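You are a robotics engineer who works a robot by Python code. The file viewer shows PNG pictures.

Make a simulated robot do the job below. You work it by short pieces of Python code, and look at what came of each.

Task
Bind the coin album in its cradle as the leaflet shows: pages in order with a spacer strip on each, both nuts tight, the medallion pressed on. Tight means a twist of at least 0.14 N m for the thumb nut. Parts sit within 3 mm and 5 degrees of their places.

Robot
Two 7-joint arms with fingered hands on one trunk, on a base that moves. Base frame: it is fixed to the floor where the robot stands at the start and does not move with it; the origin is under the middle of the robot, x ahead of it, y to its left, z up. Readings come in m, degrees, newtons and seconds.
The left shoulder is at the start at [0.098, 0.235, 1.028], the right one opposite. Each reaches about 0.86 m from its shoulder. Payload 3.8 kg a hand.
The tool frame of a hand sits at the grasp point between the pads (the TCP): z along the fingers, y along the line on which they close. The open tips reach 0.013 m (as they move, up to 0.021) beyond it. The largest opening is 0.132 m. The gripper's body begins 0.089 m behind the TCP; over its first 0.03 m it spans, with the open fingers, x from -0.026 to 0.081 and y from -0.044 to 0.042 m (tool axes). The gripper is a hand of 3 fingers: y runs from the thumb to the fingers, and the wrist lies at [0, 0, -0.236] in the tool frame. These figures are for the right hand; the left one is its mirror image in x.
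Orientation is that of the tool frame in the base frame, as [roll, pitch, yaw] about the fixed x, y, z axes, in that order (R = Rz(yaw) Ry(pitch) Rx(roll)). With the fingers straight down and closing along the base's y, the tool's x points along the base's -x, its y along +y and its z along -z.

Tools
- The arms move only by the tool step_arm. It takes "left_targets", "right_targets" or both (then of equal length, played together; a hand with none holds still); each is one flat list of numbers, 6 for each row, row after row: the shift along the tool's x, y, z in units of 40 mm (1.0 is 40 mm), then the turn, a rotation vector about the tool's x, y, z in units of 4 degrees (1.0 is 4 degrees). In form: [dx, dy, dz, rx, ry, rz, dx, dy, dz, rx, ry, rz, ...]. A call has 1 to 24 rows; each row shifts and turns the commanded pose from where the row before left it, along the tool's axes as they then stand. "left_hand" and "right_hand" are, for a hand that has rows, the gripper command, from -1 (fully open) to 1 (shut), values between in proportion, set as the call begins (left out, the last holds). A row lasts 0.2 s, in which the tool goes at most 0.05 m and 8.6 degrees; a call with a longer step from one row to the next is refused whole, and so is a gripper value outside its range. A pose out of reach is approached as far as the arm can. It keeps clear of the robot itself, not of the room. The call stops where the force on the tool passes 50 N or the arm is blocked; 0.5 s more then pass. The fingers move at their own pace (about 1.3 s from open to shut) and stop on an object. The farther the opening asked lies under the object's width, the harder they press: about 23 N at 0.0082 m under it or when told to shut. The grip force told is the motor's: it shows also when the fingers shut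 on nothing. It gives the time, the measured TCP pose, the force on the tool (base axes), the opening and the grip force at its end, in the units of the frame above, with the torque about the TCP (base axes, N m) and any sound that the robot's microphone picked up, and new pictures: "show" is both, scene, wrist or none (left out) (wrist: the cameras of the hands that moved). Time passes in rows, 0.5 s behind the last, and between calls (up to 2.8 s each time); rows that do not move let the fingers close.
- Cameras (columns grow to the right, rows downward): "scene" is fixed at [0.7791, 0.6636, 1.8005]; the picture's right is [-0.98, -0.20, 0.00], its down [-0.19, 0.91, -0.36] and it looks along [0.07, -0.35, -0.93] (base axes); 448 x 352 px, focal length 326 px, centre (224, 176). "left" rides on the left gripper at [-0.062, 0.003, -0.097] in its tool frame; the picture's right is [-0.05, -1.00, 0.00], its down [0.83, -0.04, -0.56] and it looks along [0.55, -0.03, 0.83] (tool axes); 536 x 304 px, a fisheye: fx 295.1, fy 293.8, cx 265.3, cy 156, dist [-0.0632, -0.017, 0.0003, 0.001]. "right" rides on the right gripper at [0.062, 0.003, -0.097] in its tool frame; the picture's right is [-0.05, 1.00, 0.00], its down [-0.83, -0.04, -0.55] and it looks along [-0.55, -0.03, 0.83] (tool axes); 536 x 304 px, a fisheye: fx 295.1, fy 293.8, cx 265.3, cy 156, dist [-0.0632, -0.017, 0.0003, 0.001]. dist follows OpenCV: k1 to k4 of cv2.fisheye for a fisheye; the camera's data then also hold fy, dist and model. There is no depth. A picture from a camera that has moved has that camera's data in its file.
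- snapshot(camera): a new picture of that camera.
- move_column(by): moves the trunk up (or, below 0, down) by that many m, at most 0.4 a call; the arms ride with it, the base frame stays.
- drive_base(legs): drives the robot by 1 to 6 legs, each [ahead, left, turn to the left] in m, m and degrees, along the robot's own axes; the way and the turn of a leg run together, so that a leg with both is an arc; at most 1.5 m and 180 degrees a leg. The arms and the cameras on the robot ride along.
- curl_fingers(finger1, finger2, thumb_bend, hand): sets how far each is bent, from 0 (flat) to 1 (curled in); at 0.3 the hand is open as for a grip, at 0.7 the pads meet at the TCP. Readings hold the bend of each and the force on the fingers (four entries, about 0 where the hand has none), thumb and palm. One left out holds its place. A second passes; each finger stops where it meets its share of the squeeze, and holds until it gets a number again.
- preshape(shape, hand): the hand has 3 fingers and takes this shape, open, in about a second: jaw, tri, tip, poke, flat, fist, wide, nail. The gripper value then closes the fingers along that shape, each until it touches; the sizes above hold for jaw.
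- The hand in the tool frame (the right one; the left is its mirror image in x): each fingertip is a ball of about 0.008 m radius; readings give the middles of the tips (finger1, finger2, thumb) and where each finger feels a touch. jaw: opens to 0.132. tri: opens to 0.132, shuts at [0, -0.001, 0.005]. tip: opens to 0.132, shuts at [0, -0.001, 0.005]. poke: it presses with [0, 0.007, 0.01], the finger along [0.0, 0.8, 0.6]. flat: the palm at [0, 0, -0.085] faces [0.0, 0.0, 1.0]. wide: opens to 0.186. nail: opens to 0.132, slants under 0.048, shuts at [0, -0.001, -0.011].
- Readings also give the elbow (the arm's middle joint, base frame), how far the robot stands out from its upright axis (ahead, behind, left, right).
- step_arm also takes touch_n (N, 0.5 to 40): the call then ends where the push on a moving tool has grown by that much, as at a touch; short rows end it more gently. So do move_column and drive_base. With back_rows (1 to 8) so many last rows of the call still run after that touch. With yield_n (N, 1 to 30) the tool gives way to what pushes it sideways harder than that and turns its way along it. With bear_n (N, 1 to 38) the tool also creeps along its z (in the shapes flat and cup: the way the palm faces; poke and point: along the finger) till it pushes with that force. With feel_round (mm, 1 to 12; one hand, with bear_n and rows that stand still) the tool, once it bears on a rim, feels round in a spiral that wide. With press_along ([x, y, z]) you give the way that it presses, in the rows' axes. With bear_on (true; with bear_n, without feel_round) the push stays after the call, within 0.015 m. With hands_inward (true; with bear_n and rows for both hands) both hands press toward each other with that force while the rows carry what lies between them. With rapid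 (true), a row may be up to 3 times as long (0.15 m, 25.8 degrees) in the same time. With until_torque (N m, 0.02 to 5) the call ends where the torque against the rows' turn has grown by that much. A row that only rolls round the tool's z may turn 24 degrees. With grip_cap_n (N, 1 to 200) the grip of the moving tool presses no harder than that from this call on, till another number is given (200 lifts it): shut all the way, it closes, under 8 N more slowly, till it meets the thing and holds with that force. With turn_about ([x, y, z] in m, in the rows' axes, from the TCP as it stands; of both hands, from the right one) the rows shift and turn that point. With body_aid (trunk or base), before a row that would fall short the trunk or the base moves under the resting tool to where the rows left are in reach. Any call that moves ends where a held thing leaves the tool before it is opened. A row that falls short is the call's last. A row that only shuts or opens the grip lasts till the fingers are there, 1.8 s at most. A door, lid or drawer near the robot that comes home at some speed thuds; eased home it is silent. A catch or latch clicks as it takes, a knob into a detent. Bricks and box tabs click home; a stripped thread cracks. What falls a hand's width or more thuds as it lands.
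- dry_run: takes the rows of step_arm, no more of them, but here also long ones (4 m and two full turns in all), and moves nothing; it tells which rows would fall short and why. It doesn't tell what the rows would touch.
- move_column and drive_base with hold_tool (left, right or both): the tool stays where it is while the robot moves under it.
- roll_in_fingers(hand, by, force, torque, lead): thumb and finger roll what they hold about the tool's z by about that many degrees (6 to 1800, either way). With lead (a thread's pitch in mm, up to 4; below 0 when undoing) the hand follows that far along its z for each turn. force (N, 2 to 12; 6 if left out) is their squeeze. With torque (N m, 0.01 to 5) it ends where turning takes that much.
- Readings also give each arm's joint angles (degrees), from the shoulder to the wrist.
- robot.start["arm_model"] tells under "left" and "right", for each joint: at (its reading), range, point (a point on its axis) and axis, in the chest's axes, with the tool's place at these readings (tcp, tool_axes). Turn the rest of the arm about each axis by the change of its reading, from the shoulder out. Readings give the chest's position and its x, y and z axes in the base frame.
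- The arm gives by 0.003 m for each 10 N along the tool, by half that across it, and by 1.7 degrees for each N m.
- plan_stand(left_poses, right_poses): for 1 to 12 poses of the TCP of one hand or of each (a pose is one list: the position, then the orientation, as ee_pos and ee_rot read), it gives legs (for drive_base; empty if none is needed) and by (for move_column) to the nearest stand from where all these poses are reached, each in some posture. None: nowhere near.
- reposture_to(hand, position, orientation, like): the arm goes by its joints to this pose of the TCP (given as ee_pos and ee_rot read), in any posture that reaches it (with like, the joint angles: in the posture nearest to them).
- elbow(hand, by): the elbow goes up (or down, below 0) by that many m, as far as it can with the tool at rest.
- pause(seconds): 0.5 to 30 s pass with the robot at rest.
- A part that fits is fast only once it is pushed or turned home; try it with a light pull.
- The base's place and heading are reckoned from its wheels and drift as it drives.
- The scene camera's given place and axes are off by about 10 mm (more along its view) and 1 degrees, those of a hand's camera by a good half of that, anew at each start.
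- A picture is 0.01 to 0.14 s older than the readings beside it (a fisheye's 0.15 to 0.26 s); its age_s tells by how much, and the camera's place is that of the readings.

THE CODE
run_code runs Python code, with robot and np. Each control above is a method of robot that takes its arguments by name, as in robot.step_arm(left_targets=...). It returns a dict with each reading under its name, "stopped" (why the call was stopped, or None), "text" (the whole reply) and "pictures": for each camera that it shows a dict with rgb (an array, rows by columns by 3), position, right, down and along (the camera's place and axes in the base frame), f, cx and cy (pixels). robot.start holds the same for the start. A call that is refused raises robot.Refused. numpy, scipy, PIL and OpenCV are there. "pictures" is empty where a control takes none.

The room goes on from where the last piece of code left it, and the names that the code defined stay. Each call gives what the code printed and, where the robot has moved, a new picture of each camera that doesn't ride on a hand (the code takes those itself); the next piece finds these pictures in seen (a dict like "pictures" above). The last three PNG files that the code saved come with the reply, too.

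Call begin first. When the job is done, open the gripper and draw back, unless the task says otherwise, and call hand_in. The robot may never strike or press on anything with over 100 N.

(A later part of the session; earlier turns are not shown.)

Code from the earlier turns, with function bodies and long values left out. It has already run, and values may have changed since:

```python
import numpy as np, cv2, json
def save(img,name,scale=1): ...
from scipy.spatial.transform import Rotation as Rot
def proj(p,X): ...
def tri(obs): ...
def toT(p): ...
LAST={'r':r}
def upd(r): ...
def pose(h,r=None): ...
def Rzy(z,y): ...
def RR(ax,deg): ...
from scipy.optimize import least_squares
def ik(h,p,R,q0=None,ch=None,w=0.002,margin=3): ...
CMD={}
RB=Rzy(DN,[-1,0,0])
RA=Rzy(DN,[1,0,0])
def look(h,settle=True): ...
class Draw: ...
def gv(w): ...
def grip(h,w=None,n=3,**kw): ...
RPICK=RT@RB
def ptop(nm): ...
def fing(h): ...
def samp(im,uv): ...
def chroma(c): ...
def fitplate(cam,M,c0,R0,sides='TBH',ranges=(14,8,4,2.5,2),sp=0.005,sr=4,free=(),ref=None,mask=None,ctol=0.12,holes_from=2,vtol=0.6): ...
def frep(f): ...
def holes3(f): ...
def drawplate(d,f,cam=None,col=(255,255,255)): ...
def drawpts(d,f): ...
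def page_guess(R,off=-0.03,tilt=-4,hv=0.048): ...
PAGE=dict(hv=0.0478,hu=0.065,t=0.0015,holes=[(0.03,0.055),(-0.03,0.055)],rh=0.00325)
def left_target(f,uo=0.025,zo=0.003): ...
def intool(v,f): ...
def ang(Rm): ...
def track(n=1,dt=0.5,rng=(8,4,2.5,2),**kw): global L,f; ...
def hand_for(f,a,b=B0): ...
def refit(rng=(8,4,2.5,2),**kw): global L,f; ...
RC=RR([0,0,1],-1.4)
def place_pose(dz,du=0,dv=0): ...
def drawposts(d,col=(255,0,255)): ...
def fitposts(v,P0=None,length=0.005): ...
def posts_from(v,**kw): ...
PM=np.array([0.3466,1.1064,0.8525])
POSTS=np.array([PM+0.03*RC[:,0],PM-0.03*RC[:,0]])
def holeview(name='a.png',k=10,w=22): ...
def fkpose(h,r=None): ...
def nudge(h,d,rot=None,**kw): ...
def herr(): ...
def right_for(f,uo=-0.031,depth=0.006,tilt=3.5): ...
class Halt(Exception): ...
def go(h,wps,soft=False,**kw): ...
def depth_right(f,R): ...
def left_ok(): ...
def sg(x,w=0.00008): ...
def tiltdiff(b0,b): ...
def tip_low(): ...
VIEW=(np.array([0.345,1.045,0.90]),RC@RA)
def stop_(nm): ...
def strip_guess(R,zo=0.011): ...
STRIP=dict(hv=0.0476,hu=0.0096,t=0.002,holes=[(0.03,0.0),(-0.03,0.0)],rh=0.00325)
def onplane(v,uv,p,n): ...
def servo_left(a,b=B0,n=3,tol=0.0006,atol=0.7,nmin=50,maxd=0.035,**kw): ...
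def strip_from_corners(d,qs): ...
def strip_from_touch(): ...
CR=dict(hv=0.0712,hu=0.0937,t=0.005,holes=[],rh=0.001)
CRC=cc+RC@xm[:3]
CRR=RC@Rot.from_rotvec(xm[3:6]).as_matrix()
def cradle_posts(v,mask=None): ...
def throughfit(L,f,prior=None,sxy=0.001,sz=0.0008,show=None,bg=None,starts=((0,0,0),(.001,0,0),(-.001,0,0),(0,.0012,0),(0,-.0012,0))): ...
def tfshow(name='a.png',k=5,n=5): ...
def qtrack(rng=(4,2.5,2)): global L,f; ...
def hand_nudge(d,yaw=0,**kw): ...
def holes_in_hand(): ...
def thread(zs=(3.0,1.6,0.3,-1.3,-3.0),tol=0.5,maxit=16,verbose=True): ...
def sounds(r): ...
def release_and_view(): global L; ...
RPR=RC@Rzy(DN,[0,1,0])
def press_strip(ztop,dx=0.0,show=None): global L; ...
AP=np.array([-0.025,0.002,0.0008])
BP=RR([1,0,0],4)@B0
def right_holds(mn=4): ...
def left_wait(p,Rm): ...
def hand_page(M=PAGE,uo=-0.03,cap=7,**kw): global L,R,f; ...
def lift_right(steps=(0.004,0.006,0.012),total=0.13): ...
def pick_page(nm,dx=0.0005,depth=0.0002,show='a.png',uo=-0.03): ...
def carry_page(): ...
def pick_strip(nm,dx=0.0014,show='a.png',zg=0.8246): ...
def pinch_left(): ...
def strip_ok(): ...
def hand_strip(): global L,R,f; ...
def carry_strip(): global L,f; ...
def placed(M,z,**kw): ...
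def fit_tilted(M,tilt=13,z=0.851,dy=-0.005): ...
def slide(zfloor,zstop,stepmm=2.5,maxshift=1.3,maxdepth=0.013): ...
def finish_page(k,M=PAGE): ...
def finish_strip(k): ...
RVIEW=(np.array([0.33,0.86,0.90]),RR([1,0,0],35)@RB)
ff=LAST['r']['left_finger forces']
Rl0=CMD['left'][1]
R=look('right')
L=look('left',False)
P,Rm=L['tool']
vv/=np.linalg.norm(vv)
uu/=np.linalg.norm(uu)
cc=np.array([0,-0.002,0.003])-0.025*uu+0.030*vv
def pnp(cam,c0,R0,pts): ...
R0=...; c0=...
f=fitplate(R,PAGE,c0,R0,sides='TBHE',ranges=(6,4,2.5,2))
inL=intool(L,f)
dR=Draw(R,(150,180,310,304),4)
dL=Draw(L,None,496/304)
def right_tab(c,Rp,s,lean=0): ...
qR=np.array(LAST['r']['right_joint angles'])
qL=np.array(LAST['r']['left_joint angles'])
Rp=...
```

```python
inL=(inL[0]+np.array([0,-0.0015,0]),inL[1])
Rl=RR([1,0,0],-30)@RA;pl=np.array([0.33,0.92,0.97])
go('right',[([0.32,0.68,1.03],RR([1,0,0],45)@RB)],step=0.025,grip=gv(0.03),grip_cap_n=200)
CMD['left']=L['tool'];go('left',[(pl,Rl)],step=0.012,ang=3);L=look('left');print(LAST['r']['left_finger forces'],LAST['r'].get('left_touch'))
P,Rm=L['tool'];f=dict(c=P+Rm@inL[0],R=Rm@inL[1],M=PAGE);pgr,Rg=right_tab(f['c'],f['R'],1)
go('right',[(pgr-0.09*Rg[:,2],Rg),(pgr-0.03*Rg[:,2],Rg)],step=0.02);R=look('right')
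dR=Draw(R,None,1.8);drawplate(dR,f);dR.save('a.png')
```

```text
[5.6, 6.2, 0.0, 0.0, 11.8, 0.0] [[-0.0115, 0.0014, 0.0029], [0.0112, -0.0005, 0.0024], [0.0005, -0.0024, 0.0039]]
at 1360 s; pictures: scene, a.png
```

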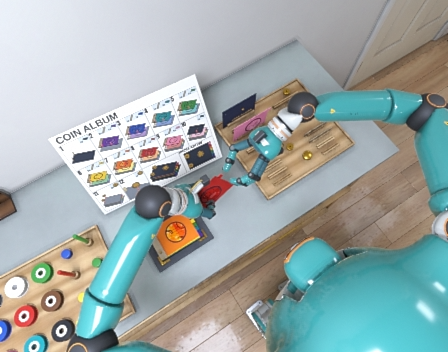

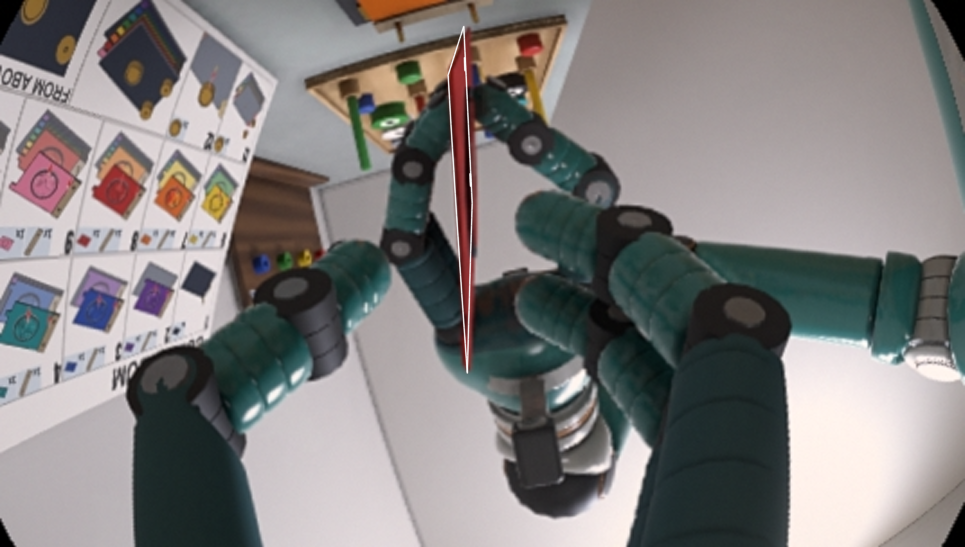

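```python
CMD['right']=R['tool'];go('right',[(pgr,Rg)],step=0.005,touch_n=3);fing('right')
r=grip('right',None,n=5,grip_cap_n=200);fing('right');assert right_holds()
r=grip('left',0.132,n=6,grip_cap_n=10);fing('right');assert right_holds()
R=look('right');inR=intool(R,f)
CMD['left']=pose('left');go('left',[(CMD['left'][0]-0.075*CMD['left'][1][:,2],None)],step=0.012)
Rp=RR([1,0,0],-35)@RR([0,1,0],-15);cG=np.array([0.33,0.88,0.95]);G=dict(c=cG,R=Rp)
pw,Rw=hand_for(G,AP+[0,0,0.11],BP)
go('left',[(CMD['left'][0]+[0,0.04,0.02],None),(pw,Rw)],step=0.02)
CMD['right']=R['tool'];go('right',[hand_for(G,*inR)],step=0.01,ang=3);fing('right')
go('left',[hand_for(G,AP+[0,0,0.06],BP)],step=0.02)
R=look('right');L=look('left',False);P,Rm=R['tool']
f=fitplate(L,PAGE,P+Rm@inR[0],Rm@inR[1],ranges=(25,14,8,4,2.5,2),sp=0.008,sr=6);frep(f);print(intool(R,f)[0],inR[0])
d=Draw(L,None,1.6);drawplate(d,f);drawpts(d,f);d.save('a.png')
```

```text
right w 0.0302 gf 0.0 ff [0.0, 0.0, 0.0, 0.0, 0.0, 0.0] tips [[0.0124, 0.0218, 0.005], [-0.0119, 0.0227, 0.0047], [0.0004, -0.0231, 0.0044]] F [0.  0.  0.7]
right w 0.0 gf 23.0 ff [10.5, 10.5, 0.0, 0.0, 20.1, 0.0] tips [[0.0118, 0.0051, 0.0053], [-0.0121, 0.0044, 0.0054], [0.0002, -0.007, 0.0029]] F [-0.8  0.1 -0.5]
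right w 0.0 gf 22.9 ff [9.9, 10.2, 0.0, 0.1, 20.4, 0.0] tips [[0.0118, 0.0051, 0.0053], [-0.0121, 0.0044, 0.0054], [0.0002, -0.007, 0.0029]] F [-0.8 -0.6  0.6]
right w 0.0 gf 22.5 ff [10.3, 10.6, 0.0, 0.0, 21.1, 0.0] tips [[0.0118, 0.0051, 0.0053], [-0.0121, 0.0044, 0.0054], [0.0002, -0.007, 0.0029]] F [-0.3 -0.5  0.1]
fit d(mm) [ 0.1 -0.8 -7.5] deg [-5.9  1.  -0.5] extra [] inl 150 / 151 [20, 20] rms 0.16 sd [0.  0.1 0.1] [0.1 0.1 0. ]
[-0.0032 -0.0067  0.0575] [-0.0031  0.0008  0.0583]
at 1377 s; pictures: scene, a.png
```

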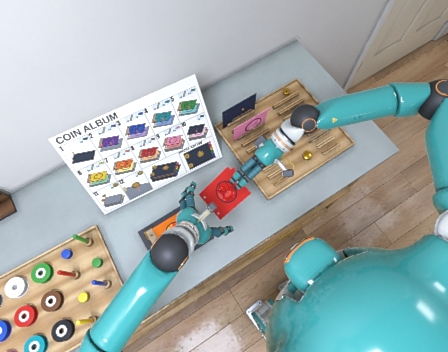

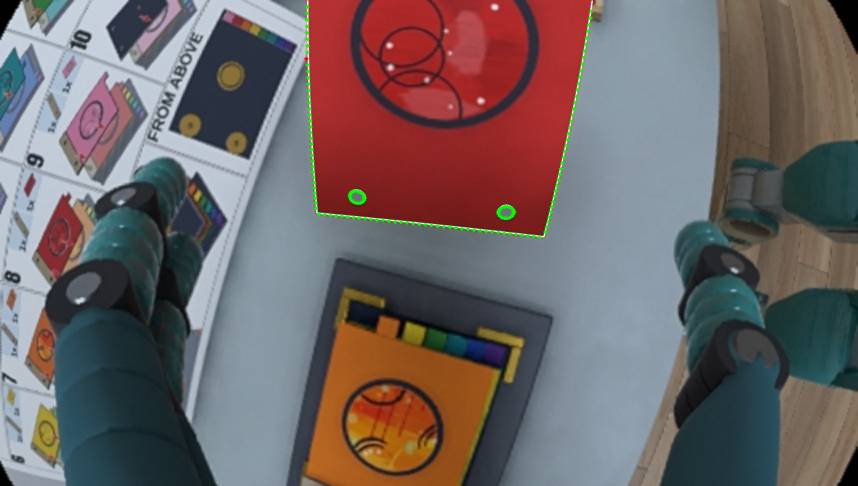

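```python
servo_left(AP+[0,0,0.02],BP,n=1,maxd=0.07,nmin=80);grip('left',0.111,n=2);servo_left(AP,BP,n=4,nmin=80)
a,b=intool(L,f);zf=(a+0.025*b[:,1]+0.0478*b[:,0])[2];zt=(a+0.025*b[:,1]-0.0478*b[:,0])[2];print('edge z',round(zf*1000,1),round(zt*1000,1))
assert 0.0028<zf<0.0056 and zt<0.001
r=grip('left',None,n=6,grip_cap_n=6);track(1,1.0);print('left ok',left_ok());assert left_ok()
grip('right',0.012,n=3);track(1,1.0,rng=(14,8,4,2.5,2));assert left_ok()
grip('right',0.03,n=2)
go('right',[(CMD['right'][0]-0.05*CMD['right'][1][:,2],None),([0.40,0.62,1.05],RPICK)],step=0.025);qtrack((8,4,2))
def over_posts():
    CMD['left']=L['tool'];p1,R1=place_pose(0.08,-0.06);p2,_=place_pose(0.03,-0.02)
    go('left',[(p1,R1),(p2,R1)],step=0.018,ang=4);qtrack((12,8,4,2))
    CMD['left']=L['tool'];pt,Rt=place_pose(0.006,-0.005);go('left',[(pt,Rt)],step=0.006);a,b=qtrack((6,4,2));print('over posts',(a*1000).round(1),ang(b),f['n'],(herr().mean(0)*1000).round(1))
    if f['n']<80: raise Halt('poor fit')
def finish_short(M,zmid,box=(130,0,420,220),k=2.2,**kw):
    E=throughfit(L,f,starts=((0,0,0),))[0];print('depth',(E[:,2]*1000).round(1))
    if E[:,2].max()>-0.002: raise Halt('not engaged')
    release_and_view();g=placed(M,zmid,**{'sides':'TBHE',**kw});print('expected z %.4f'%zmid);Draw(L,box,k).save('b.png');return g
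ZS=(3.0,1.6,0.3,-1.5,-3.8)
over_posts();ok=thread(ZS,verbose=False);tfshow(k=3,n=4)
if ok: g=finish_short(PAGE,0.8335)
```

```text
servo: in hand [-26.3   2.2  19.5] [-0.1  0.   0.1] inl 151 [18, 18] rms 0.22
servo: in hand [-24.8   1.5   1.1] [0.3 0.2 0.1] inl 145 [14, 15] rms 0.17
edge z 4.5 -2.5
in hand [-25.   -0.5   1. ] [0.8 4.2 1.6] inl 138 [15, 15] w 0.0896 ff [3.0, 3.9, 0.0, 0.0, 6.0, 0.0] touch z [0.005, 0.0046, -0.0016]
left ok True
in hand [-25.   -0.9   1.1] [1.2 4.3 1.4] inl 137 [15, 14] w 0.0892 ff [2.9, 3.5, 0.0, 0.0, 6.4, 0.0] touch z [0.0049, 0.0042, -0.0016]
over posts [-25.1  -1.    1.4] [1.8 4.3 1.3] 138 [-0.2 -5.8  4.3]
0 e [-0.5 -2.3  3.8] dy 0.6 shift [-0. -0.] c117
0 e [-0.  -2.2  2.5] dy -0.0 shift [ 0.  -0.1] c112
1 e [-0.2 -0.9  1.3] dy 0.3 shift [ 0.  -0.1] c143
2 e [-0.2 -0.6  0.3] dy 0.3 shift [-0.  -0.1] c154
2 e [ 0.4  0.3 -0. ] dy -0.4 shift [-0.1 -0.2] c124
3 e [ 0.3  0.4 -0.9] dy 0.1 shift [-0.2 -0.1] c170
4 e [-0.5 -0.5 -1.7] dy 0.1 shift [-1.6 -1.4] c137
part shifted
at 1407 s; pictures: scene, a.png
```

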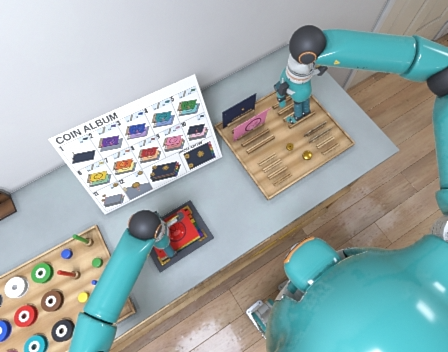

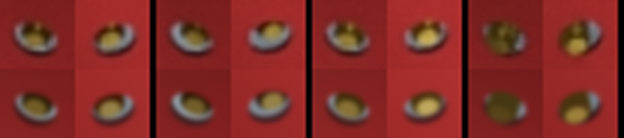

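```python
release_and_view();g=placed(PAGE,0.8335,sides='TBHE');Draw(L,(130,0,420,230),2.6).save('b.png')
```

```text
sounds []
placed: holes [[-0.4, 0.4], [-0.4, 1.0]] z [0.8352 0.8345] z if on posts [0.8357 0.8359] rot [ 0.7 -0.6 -0.6] inl 134 / 136
at 1412 s; pictures: scene, b.png
```

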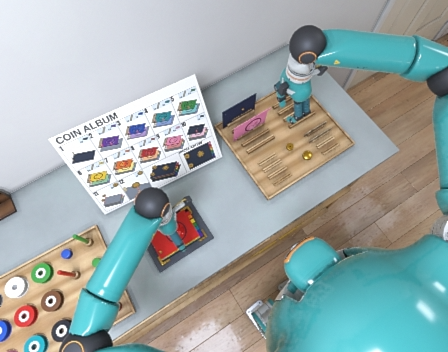

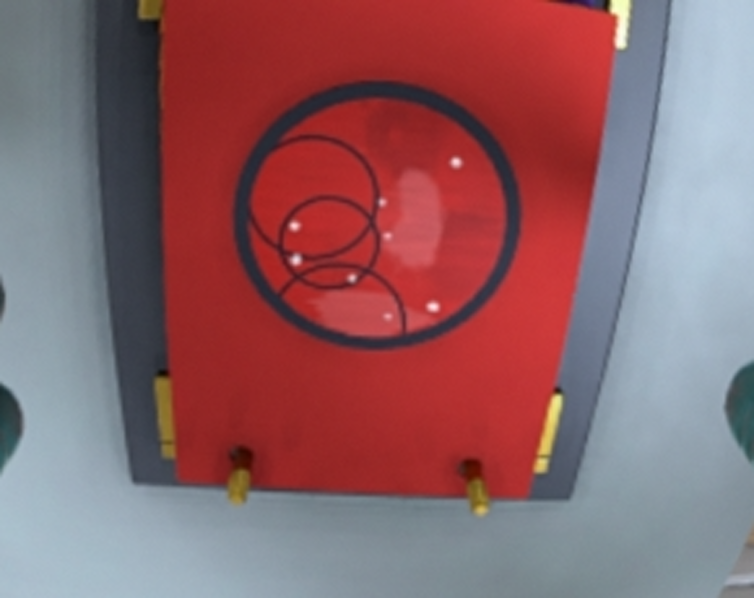

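```python
import inspect
go('right',[([0.33,0.74,1.0],RR([1,0,0],20)@RB),RVIEW])
R=look('right');L=look('left')
Draw(R,(0,0,536,304),2).save('a.png');Draw(L,(0,0,536,304),2).save('b.png')
uv=proj(R,np.array([PM,PM-[0,0.12,0.03]]));print(uv)
```

```text
[[254.2284 191.7727]
 [244.3423 126.7846]]
at 1415 s; pictures: scene, a.png, b.png
```

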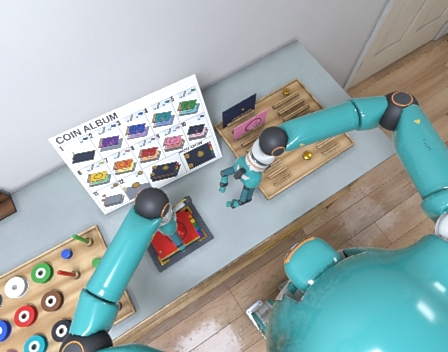

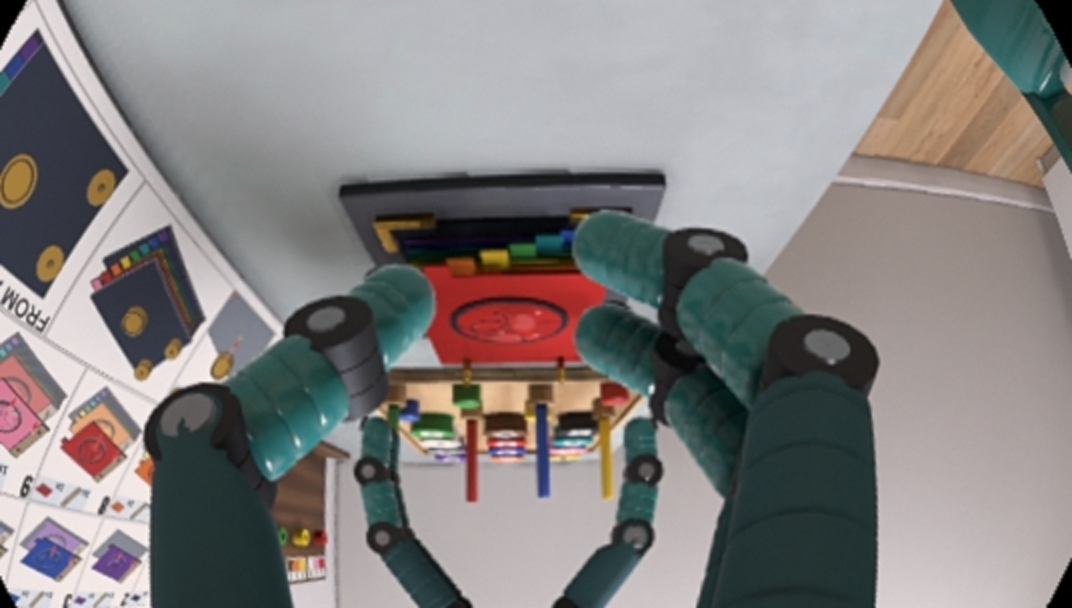

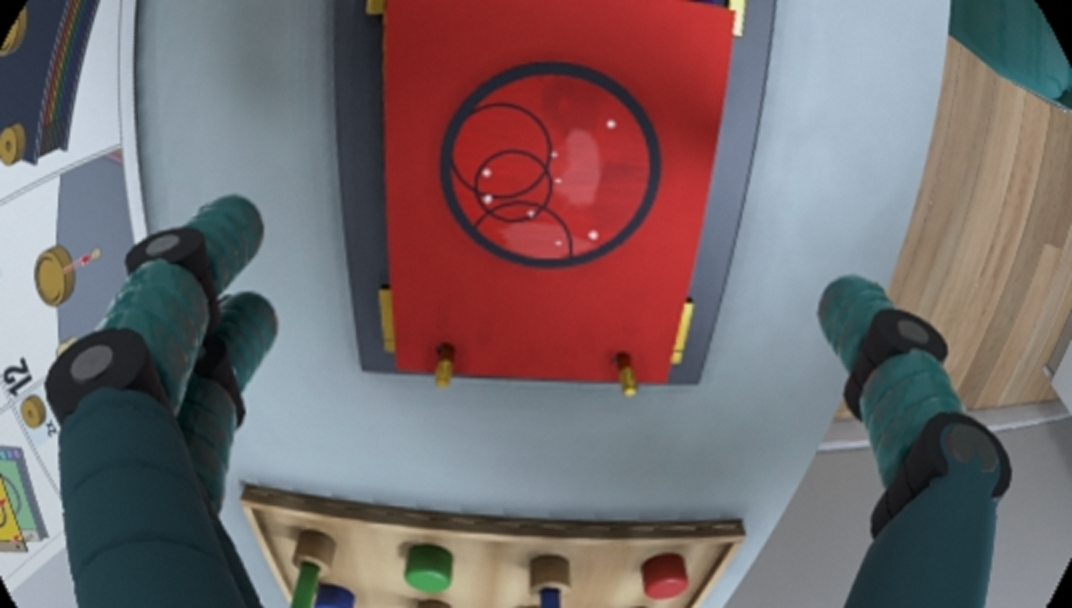

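```python
d=Draw(R,(170,80,340,210),6);d.save('a.png')
d=Draw(R,(170,80,340,210),6)
for k in range(1,8):
    z=0.8125+0.0035*(k-1);c=np.array([PM[0],PM[1],z])-0.055*RC[:,1]
    d.line([c-0.065*RC[:,1]-0.0478*RC[:,0],c-0.065*RC[:,1]+0.0478*RC[:,0]],(255,255,255))
c=np.array([PM[0],PM[1],0.8335+0.00075])-0.055*RC[:,1]
d.line([c+0.065*RC[:,1]-0.0478*RC[:,0],c+0.065*RC[:,1]+0.0478*RC[:,0]],(255,255,255))
for p in POSTS: d.line([p,p-[0,0,0.018]],(0,255,255))
d.save('b.png')
g=placed(PAGE,0.8335,sides='TBHE')
```

```text
placed: holes [[-0.5, 0.2], [-0.5, 0.8]] z [0.8346 0.8338] z if on posts [0.8348 0.8349] rot [ 0.7 -0.7 -0.6] inl 134 / 136
at 1415 s; pictures: a.png, b.png
```

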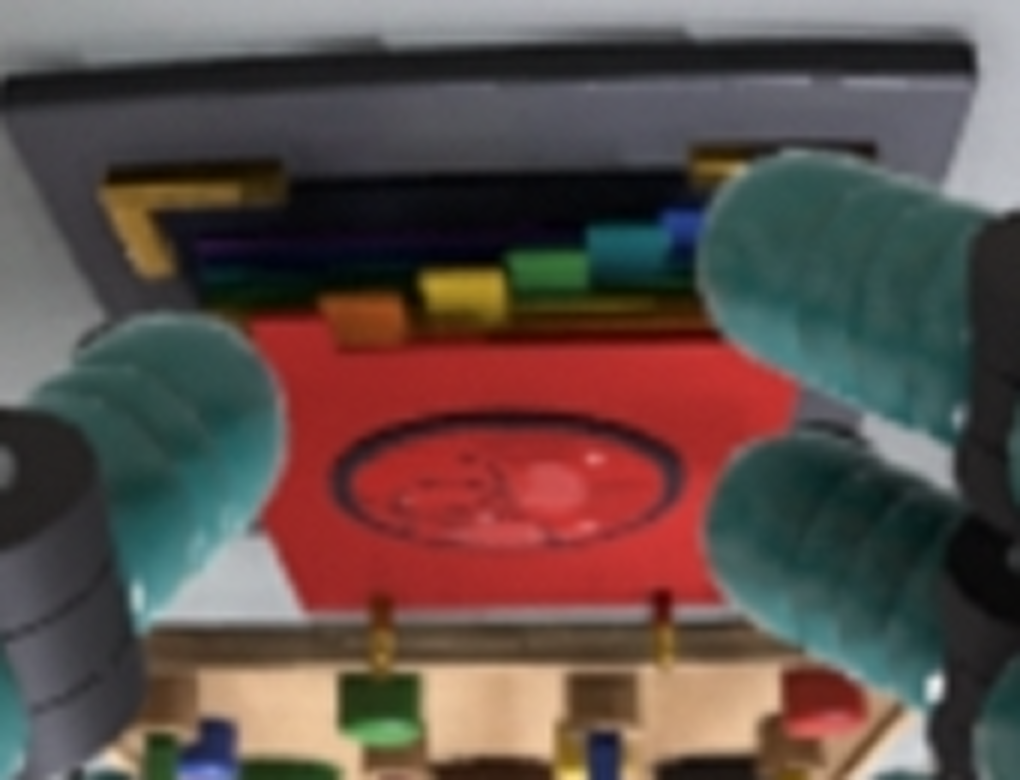

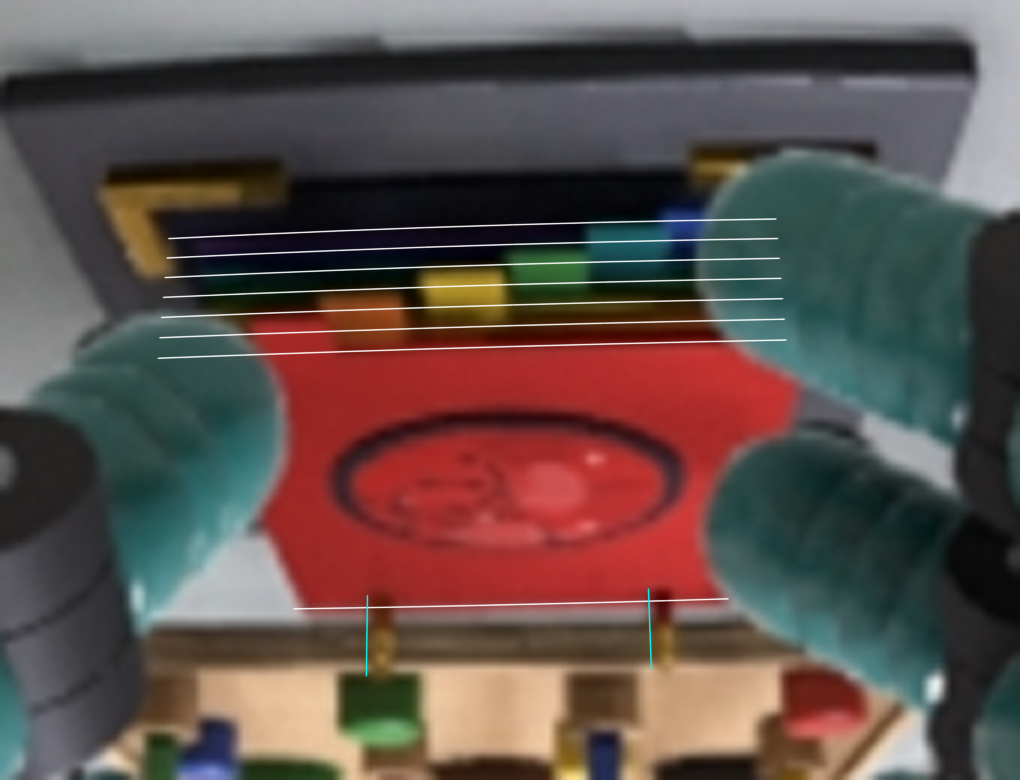

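```python
go('right',[([0.33,0.74,1.0],RR([1,0,0],20)@RB),([0.36,0.64,1.03],RPICK)])
pick_strip('R2',dx=0.001,show='a.png')
hand_strip()
```

```text
pose error [-0.0025 -0.0001  0.0023] 0.30000000000000004
pose error [-0.0023 -0.003   0.0024] 0.20000000000000676
down err [ 0.3 -1.9 -0.8] [0.0, 0.0, 0.0, 0.0, 0.1, 0.0]
right w 0.0012 gf 3.0 ff [2.6, 2.0, 0.0, 0.0, 3.0, 0.1] tips [[0.0123, 0.0081, 0.0053], [-0.0118, 0.0081, 0.0052], [-0.0009, -0.0081, 0.0036]] F [-1.6 -0.   3. ]
right w 0.0011 gf 3.9 ff [1.4, 1.3, 0.1, 0.0, 2.6, 0.0] tips [[0.0123, 0.0081, 0.0053], [-0.0118, 0.0081, 0.0052], [-0.0009, -0.0081, 0.0036]] F [-0.9 -0.1  0.1]
pose error [-0.0016  0.0021 -0.0029] 0.41205623051211476
fit d(mm) [ 0.6 -1.4  1.1] deg [-0.4 -0.1 -0.5] extra [] inl 80 / 87 [17, 7] rms 0.24 sd [0.1 0.1 0.1] [0.4 0.3 0.2]
in right [-0.6  0.2  7.7]
servo: in hand [ 6.  -0.4 21.9] [ 0.1 -0.3 -0.1] inl 83 [9, 17] rms 0.29
servo: in hand [ 5.2 -0.9  7.8] [-0.2  0.1  0.3] inl 77 [8, 17] rms 0.30
servo: in hand [ 6.7 -0.6  0.2] [-0.2  0.  -1.2] inl 61 [8, 11] rms 0.28
edge z 2.7 -2.3
pinch 1 [0.36, 0.42, 0.39] [0.1, 2.0, 0.1, 0.0, 4.3, 0.0] [None, [0.0106, 0.049, 0.0043], [0.0, -0.0478, -0.0001]]
strip ok True
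at 1453 s; pictures: scene, a.png, b.png
```

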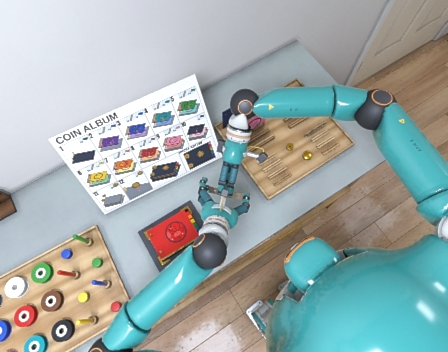

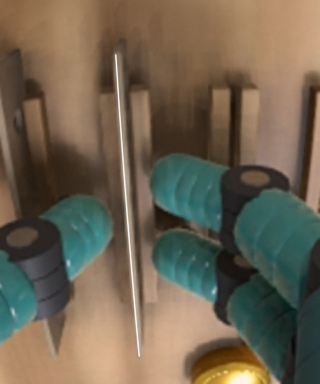

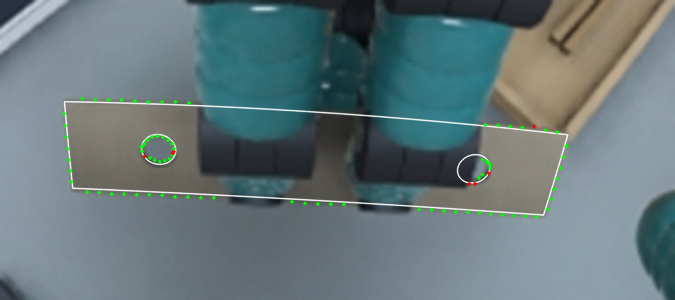

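```python
carry_strip();ok=thread(ZS,verbose=True);print(ok);fing('left')
d=Draw(L,(150,60,420,200),3);d.save('a.png')
```

```text
alone [0.1, 2.7, 0.1, 0.0, 2.7, 0.0] [None, [0.0109, 0.0492, 0.0035], [-0.0001, -0.0471, 0.0005]]
in hand [6.5 1.3 0.1] [2.9 1.3 5.3] 111
pose error [ 0.0002  0.0029 -0.0012] 0.43764001091844
over posts [ 7.   1.2 -2.3] [5.7 5.3 5.1] 103 [-0.9 -4.   7.5]
0 e [ 0.5 -4.6  8.4] dy 0.6 shift [-0.  -0.7] c216
1 e [-0.9 -5.1  1.9] dy 0.0 shift [-0.5 -0.6] c1923
1 e [2.7 1.  0.2] dy 0.9 shift [ 0.3 -0.2] c1875
1 e [ 1.6 -1.   2.7] dy 0.2 shift [-0.  -0.3] c1561
1 e [ 1.2 -1.3  0.8] dy -1.6 shift [ 1.1 -0.5] c1782
1 e [ 1.4 -2.   2.5] dy -1.9 shift [ 0.9 -0.8] c1523
1 e [ 1.3 -0.4  1.1] dy -0.5 shift [ 1.  -0.9] c1410
1 e [ 0.3 -0.3  0.9] dy -0.5 shift [ 1.  -0.8] c1294
2 e [ 1.4 -0.3  0.8] dy -0.7 shift [ 1.4 -0.5] c1360
2 e [1.1 1.2 0.4] dy 0.6 shift [ 1.1 -0.1] c1133
2 e [1.2 0.4 0.3] dy 0.4 shift [ 0.8 -1. ] c1549
2 e [ 0.4 -1.1  2. ] dy -0.3 shift [-0.3 -1.8] c1564
part shifted
False
left w 0.0988 gf 0.2 ff [0.0, 0.1, 0.0, 0.0, 0.0, 0.0] tips [[-0.0122, 0.0647, 0.0055], [0.0121, 0.0503, 0.0066], [0.0, -0.0489, 0.0071]] F [ 0.5 -0.5 -0.3]
at 1482 s; pictures: scene, a.png
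```

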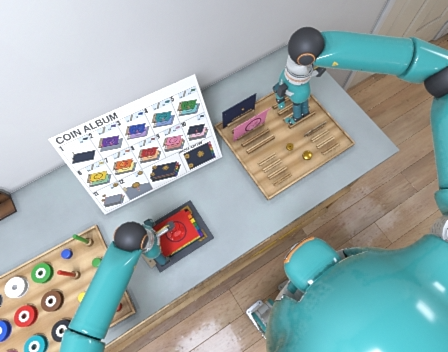

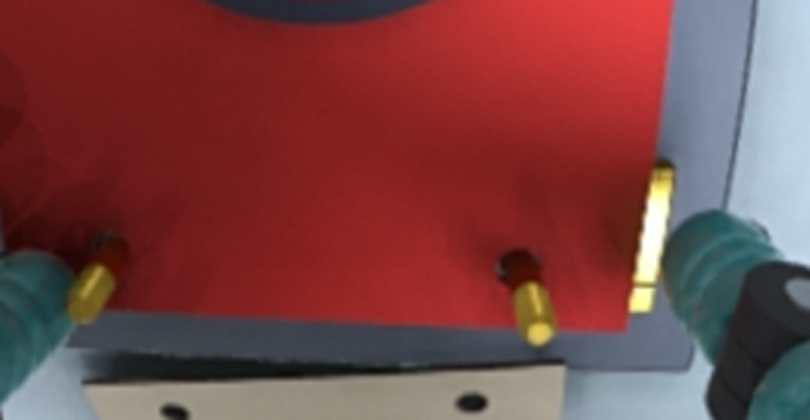

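```python
print(LAST['r']['text'][-1500:])
Draw(L,(0,0,536,304),2).save('a.png')
CMD['left']=pose('left');print(CMD['left'])
nudge('left',[0,0,0.04],step=0.01)
go('left',[([0.345,1.12,0.91],VIEW[1])],grip=gv(0.12),grip_cap_n=10)
L=look('left');Draw(L,(0,0,536,304),2).save('b.png')
```

```text
clock: 1482.0
left_ee_pos: [1.0205, 0.5316, 0.8496]
left_ee_rot: [176.6, 5.0, 40.5]
left_contact_force: [0.0, -0.7, -0.3]
left_mean force: [0.26, 0.35, -0.13]
left_wrist_torque: [0.02, 0.0, 0.0]
left_width: 0.0988
left_finger_force: 0.2
left_shape: fingers
left_bend: [0.36, 0.44, 0.43]
left_finger forces: [0.0, 0.1, 0.0, 0.0, 0.0, 0.0]
left_fingertips: [[-0.0122, 0.0647, 0.0055], [0.0121, 0.0503, 0.0066], [0.0, -0.0489, 0.0071]]
left_joint angles: [59.6, 71.6, -60.4, 109.6, -99.6, 74.7, -132.9]
left_elbow: [1.0305, 0.8469, 1.1388]
right_ee_pos: [0.722, 0.1519, 1.0483]
right_ee_rot: [179.8, 0.1, -136.7]
right_contact_force: [0.3, 0.2, -0.3]
right_mean force: [-0.31, -0.49, 0.09]
right_wrist_torque: [-0.01, 0.05, -0.02]
right_width: 0.0282
right_finger_force: 0.0
right_shape: jaw
right_bend: [0.62, 0.62, 0.61]
right_finger forces: [0.1, 0.0, 0.0, 0.0, 0.0, 0.0]
right_fingertips: [[0.0118, 0.0219, 0.0047], [-0.0122, 0.022, 0.005], [0.0009, -0.0233, 0.0044]]
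right_joint angles: [96.4, 61.6, -70.4, 91.9, -79.8, 95.1, 52.7]
right_elbow: [0.4238, 0.1472, 1.2494]
trunk travel left (down, up): [-0.476, 0.006]
robot x, y, heading: [0.5218, 0.6498, -45.8]
stands out: [0.56, 0.28, 0.57, 0.49]
chest position: [0.5165, 0.6589, 1.1791]
chest axes: [[0.6893, -0.7084, -0.1517], [0.7167, 0.6974, 0.0], [0.1058, -0.1087, 0.9884]]
(array([0.3361, 1.1005, 0.8496]), array([[ 0.0695,  0.9962,  0.0531],
       [ 0.9938, -0.0645, -0.0909],
       [-0.0872,  0.0591, -0.9944]]))
at 1485 s; pictures: scene, a.png, b.png
```

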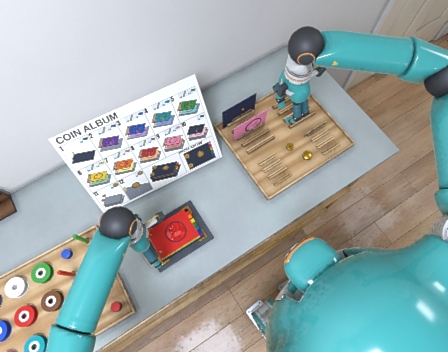

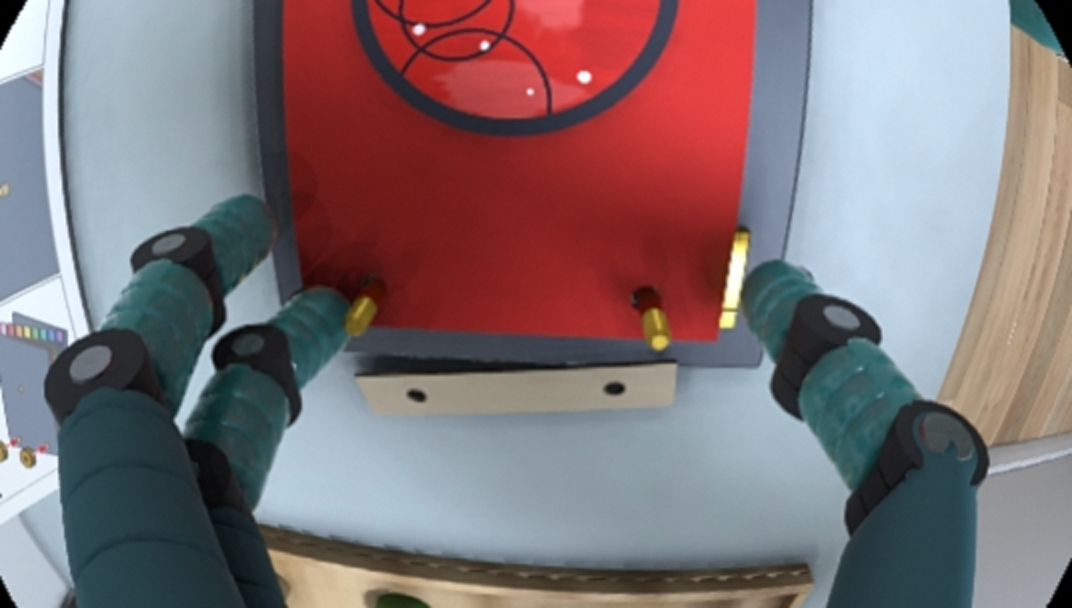

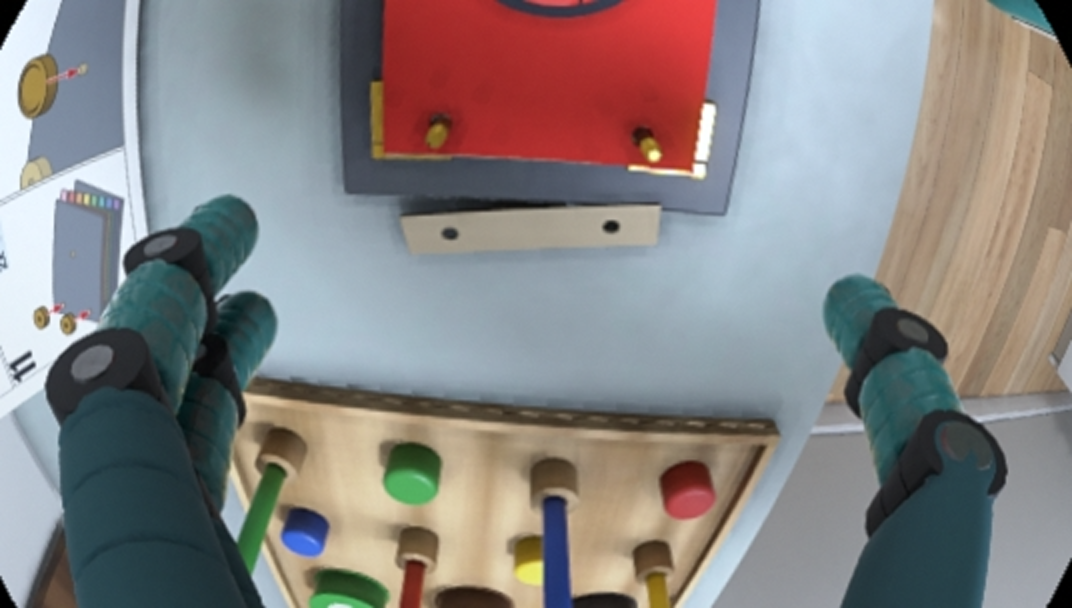

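```python
print(CR,CRC,CRR)
Draw(L,(180,80,360,145),6).save('a.png')
V1=L
go('left',[([0.345,1.165,0.90],VIEW[1])]);L=look('left');V2=L;Draw(L,(150,0,390,130),4.5).save('b.png')
```

```text
{'hv': np.float64(0.07148484958986065), 'hu': np.float64(0.09388611405775694), 't': 0.005, 'holes': [], 'rh': 0.001} [0.3452 1.0463 0.806 ] [[ 0.9997  0.0256 -0.0009]
 [-0.0256  0.9997  0.0026]
 [ 0.0009 -0.0025  1.    ]]
pose error [-0.0003  0.0039  0.0017] 0.538904685108949
at 1486 s; pictures: scene, a.png, b.png
```

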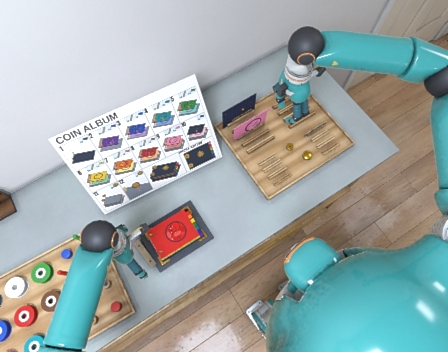

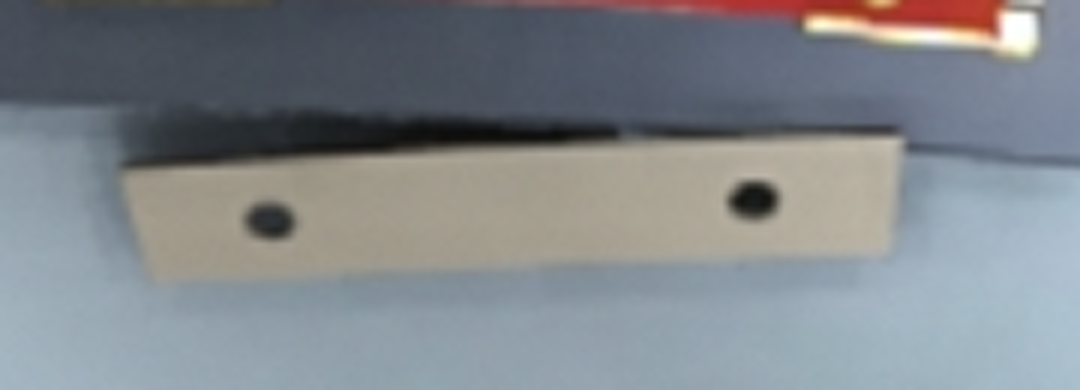

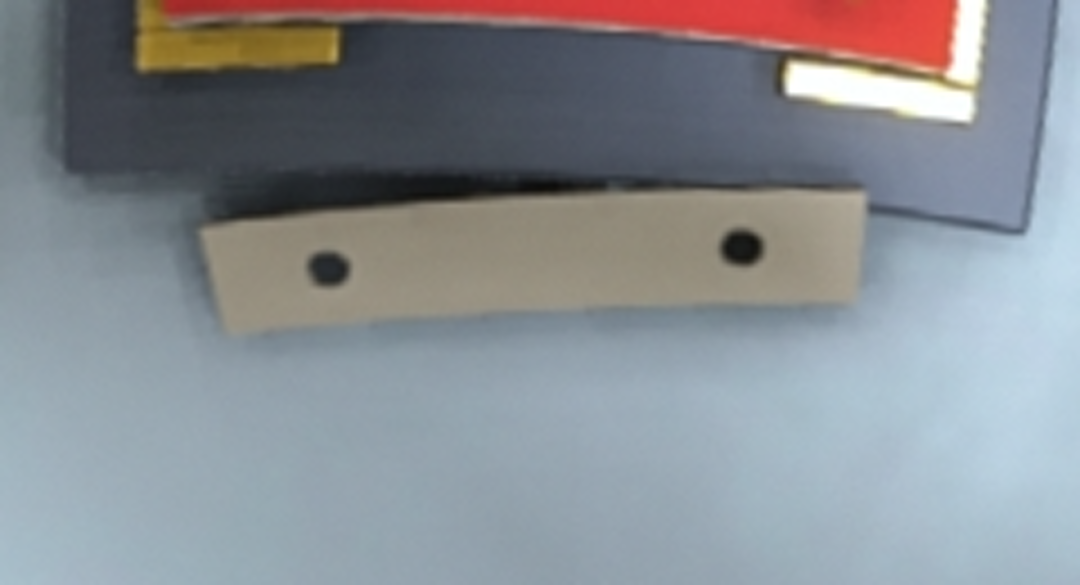

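```python
i1=lambda x,y:(180+x/6-0.5,80+y/6-0.5);i2=lambda x,y:(150+x/4.5-0.5,y/4.5-0.5)
cs1=[(122,167),(905,136),(890,255),(155,284),(270,220),(753,199)];cs2=[(201,229),(866,189),(855,301),(229,335),(328,268),(742,247)]
Pts=[]
for a,b in zip(cs1,cs2):
    X,e=tri([(V1,*i1(*a)),(V2,*i2(*b))]);Pts.append(X);print(X.round(4),e)
Pts=np.array(Pts);c0=Pts[:4].mean(0);ev=(Pts[0]+Pts[3]-Pts[1]-Pts[2]);ev/=np.linalg.norm(ev);eu=Pts[2]+Pts[3]-Pts[0]-Pts[1];eu-=ev*(eu@ev);eu/=np.linalg.norm(eu)
R0=np.column_stack([ev,eu,np.cross(ev,eu)]);print(c0,R0)
for V in (V1,V2):
    g=fitplate(V,STRIP,c0-0.001*R0[:,2],R0,ranges=(6,4,2.5,2),holes_from=1,sides='TBHE',sp=0.002,sr=(10,2,2),ref=np.array([165.,158,140]),ctol=0.06);frep(g);print(g['c'],g['R'].round(3))
    print([ (g['c']+a*0.0476*g['R'][:,0]+b*0.0096*g['R'][:,1]-0.001*g['R'][:,2]).round(4).tolist() for a,b in((1,-1),(-1,-1),(-1,1),(1,1))])
d=Draw(V2,(150,0,390,130),4.5);drawplate(d,g);drawpts(d,g);d.save('b.png')
print('cradle edge',CRC+CRR@[0.07,CR['hu'],0.0025],CRC+CRR@[-0.07,CR['hu'],0.0025])
```

```text
[0.3976 1.1501 0.8041] [0.0004, 0.0004]
[0.3021 1.1384 0.8127] [0.0003, 0.0003]
[0.3004 1.1569 0.8074] [0.0002, 0.0002]
[0.3945 1.1681 0.8014] [0.0002, 0.0002]
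[0.3783 1.1561 0.8063] [0.0002, 0.0002]
[0.3186 1.1499 0.8082] [0.0, 0.0]
[0.3486 1.1533 0.8064] [[ 0.9899 -0.1335  0.0486]
 [ 0.1198  0.9682  0.2197]
 [-0.0763 -0.2116  0.9744]]
fit d(mm) [-0.4  0.3  0.9] deg [-8.7 -1.7 -1.3] extra [] inl 120 / 128 [15, 17] rms 0.27 sd [0.1 0.2 0.3] [0.3 0.5 0.5]
[0.3482 1.1536 0.8063] [[ 0.993 -0.115  0.001]
 [ 0.107  0.927  0.361]
 [-0.042 -0.358  0.933]]
[[0.3966, 1.1494, 0.8068], [0.302, 1.1392, 0.8108], [0.2998, 1.157, 0.8039], [0.3944, 1.1672, 0.7999]]
fit d(mm) [-0.3 -0.3  1.7] deg [-8.  -2.  -1.6] extra [] inl 126 / 128 [18, 20] rms 0.25 sd [0.1 0.1 0.2] [0.4 0.5 0.3]
[0.3484 1.1532 0.8072] [[ 0.994 -0.11  -0.003]
 [ 0.104  0.932  0.348]
 [-0.035 -0.347  0.937]]
[[0.3968, 1.1488, 0.808], [0.3022, 1.1389, 0.8113], [0.3001, 1.1568, 0.8046], [0.3947, 1.1667, 0.8013]]
cradle edge [0.4176 1.1384 0.8084] [0.2776 1.1419 0.8082]
at 1486 s; pictures: b.png
```

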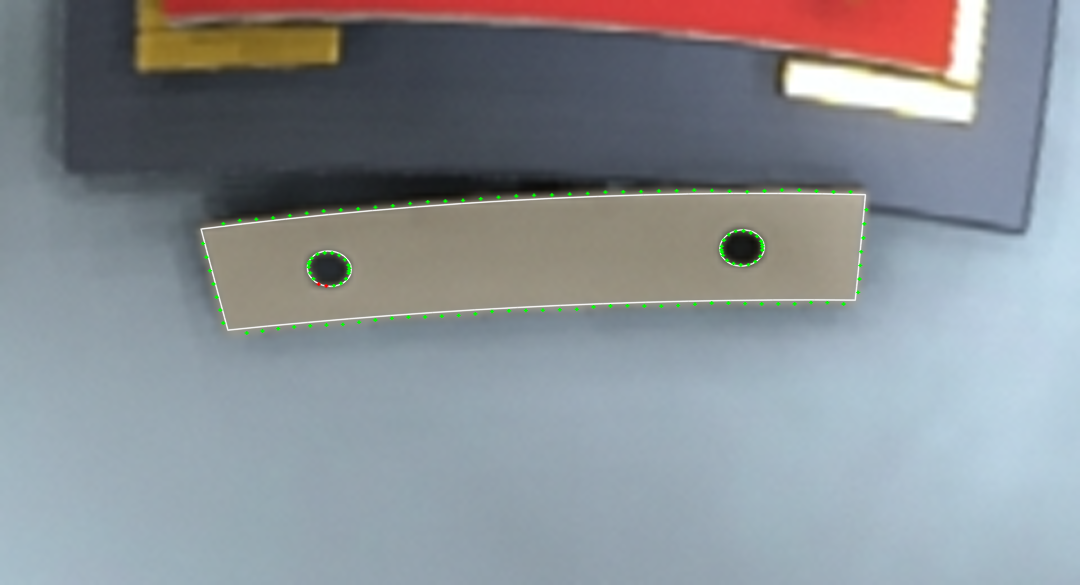

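```python
GS=g
print(RPR.round(3),RA.round(3),RB.round(3))
go('left',[([0.345,1.12,0.97],VIEW[1]),([0.33,0.95,0.97],VIEW[1])])
r=upd(robot.preshape(shape='nail',hand='left'))
for gval in(0.2,0.4,0.55,0.65,0.75):
    r=upd(robot.step_arm(left_targets=[0.]*18,left_hand=gval));print(gval,r['left_width'],r['left_fingertips'],r['left_bend'])
print(R['position'],R['along'],R['tool'][0])
```

```text
[[-1.     0.024  0.   ]
 [ 0.024  1.     0.   ]
 [ 0.     0.    -1.   ]] [[-0.  1.  0.]
 [ 1.  0.  0.]
 [ 0.  0. -1.]] [[-0. -1.  0.]
 [-1.  0.  0.]
 [-0.  0. -1.]]
0.2 0.0532 [[-0.0116, 0.0343, -0.0065], [0.0125, 0.0338, -0.0071], [-0.0004, -0.037, -0.0083]] [0.57, 0.57, 0.42]
0.4 0.0401 [[-0.0114, 0.0278, -0.0111], [0.0114, 0.0284, -0.0107], [-0.0001, -0.0284, -0.0117]] [0.62, 0.62, 0.46]
0.55 0.0298 [[-0.0117, 0.0227, -0.0111], [0.0117, 0.022, -0.0101], [-0.0004, -0.0237, -0.0127]] [0.66, 0.66, 0.49]
0.65 0.023 [[-0.0123, 0.0196, -0.0113], [0.0114, 0.0185, -0.0112], [-0.0001, -0.0212, -0.0114]] [0.68, 0.69, 0.52]
0.75 0.0163 [[-0.0116, 0.0162, -0.0112], [0.012, 0.0173, -0.0103], [-0.0004, -0.0174, -0.01]] [0.71, 0.7, 0.55]
[0.3171 0.7735 1.0495] [ 0.0572  0.7957 -0.603 ] [0.3262 0.8666 0.9706]
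at 1497 s; pictures: scene
```

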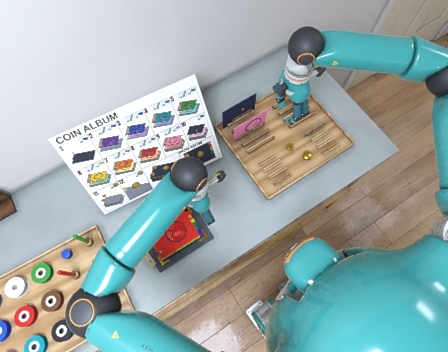

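```python
r=upd(robot.step_arm(left_targets=[0.]*18,left_hand=gv(0.03)))
go('right',[([0.33,0.74,1.0],RR([1,0,0],20)@RB),([0.33,0.85,0.95],RR([1,0,0],48)@RB)],grip=gv(0.11))
R=look('right');L=look('left')
P,Rm=L['tool'];tips=[P+Rm@t for t in L['tips']];uv=proj(R,np.array(tips));print(uv,proj(L,np.array(tips)),L['tips'],R['position'])
u=uv.mean(0).astype(int)
d=Draw(R,(u[0]-70,u[1]-60,u[0]+70,u[1]+40),7)
for t in tips: d.ball(t,0.008)
d.save('a.png')
d=Draw(L,(150,60,390,260),4)
for t in tips: d.ball(t,0.008)
d.save('b.png')
```

```text
[[223.3848 219.6149]
 [228.0839 216.099 ]
 [289.0976 215.9661]] [[209.4298 138.2853]
 [213.785  193.0065]
 [345.6377 173.1093]] [[-0.0119  0.0236 -0.0114]
 [ 0.0122  0.0233 -0.0102]
 [-0.0001 -0.0239 -0.0108]] [0.3178 0.7309 0.968 ]
at 1502 s; pictures: scene, a.png, b.png
```

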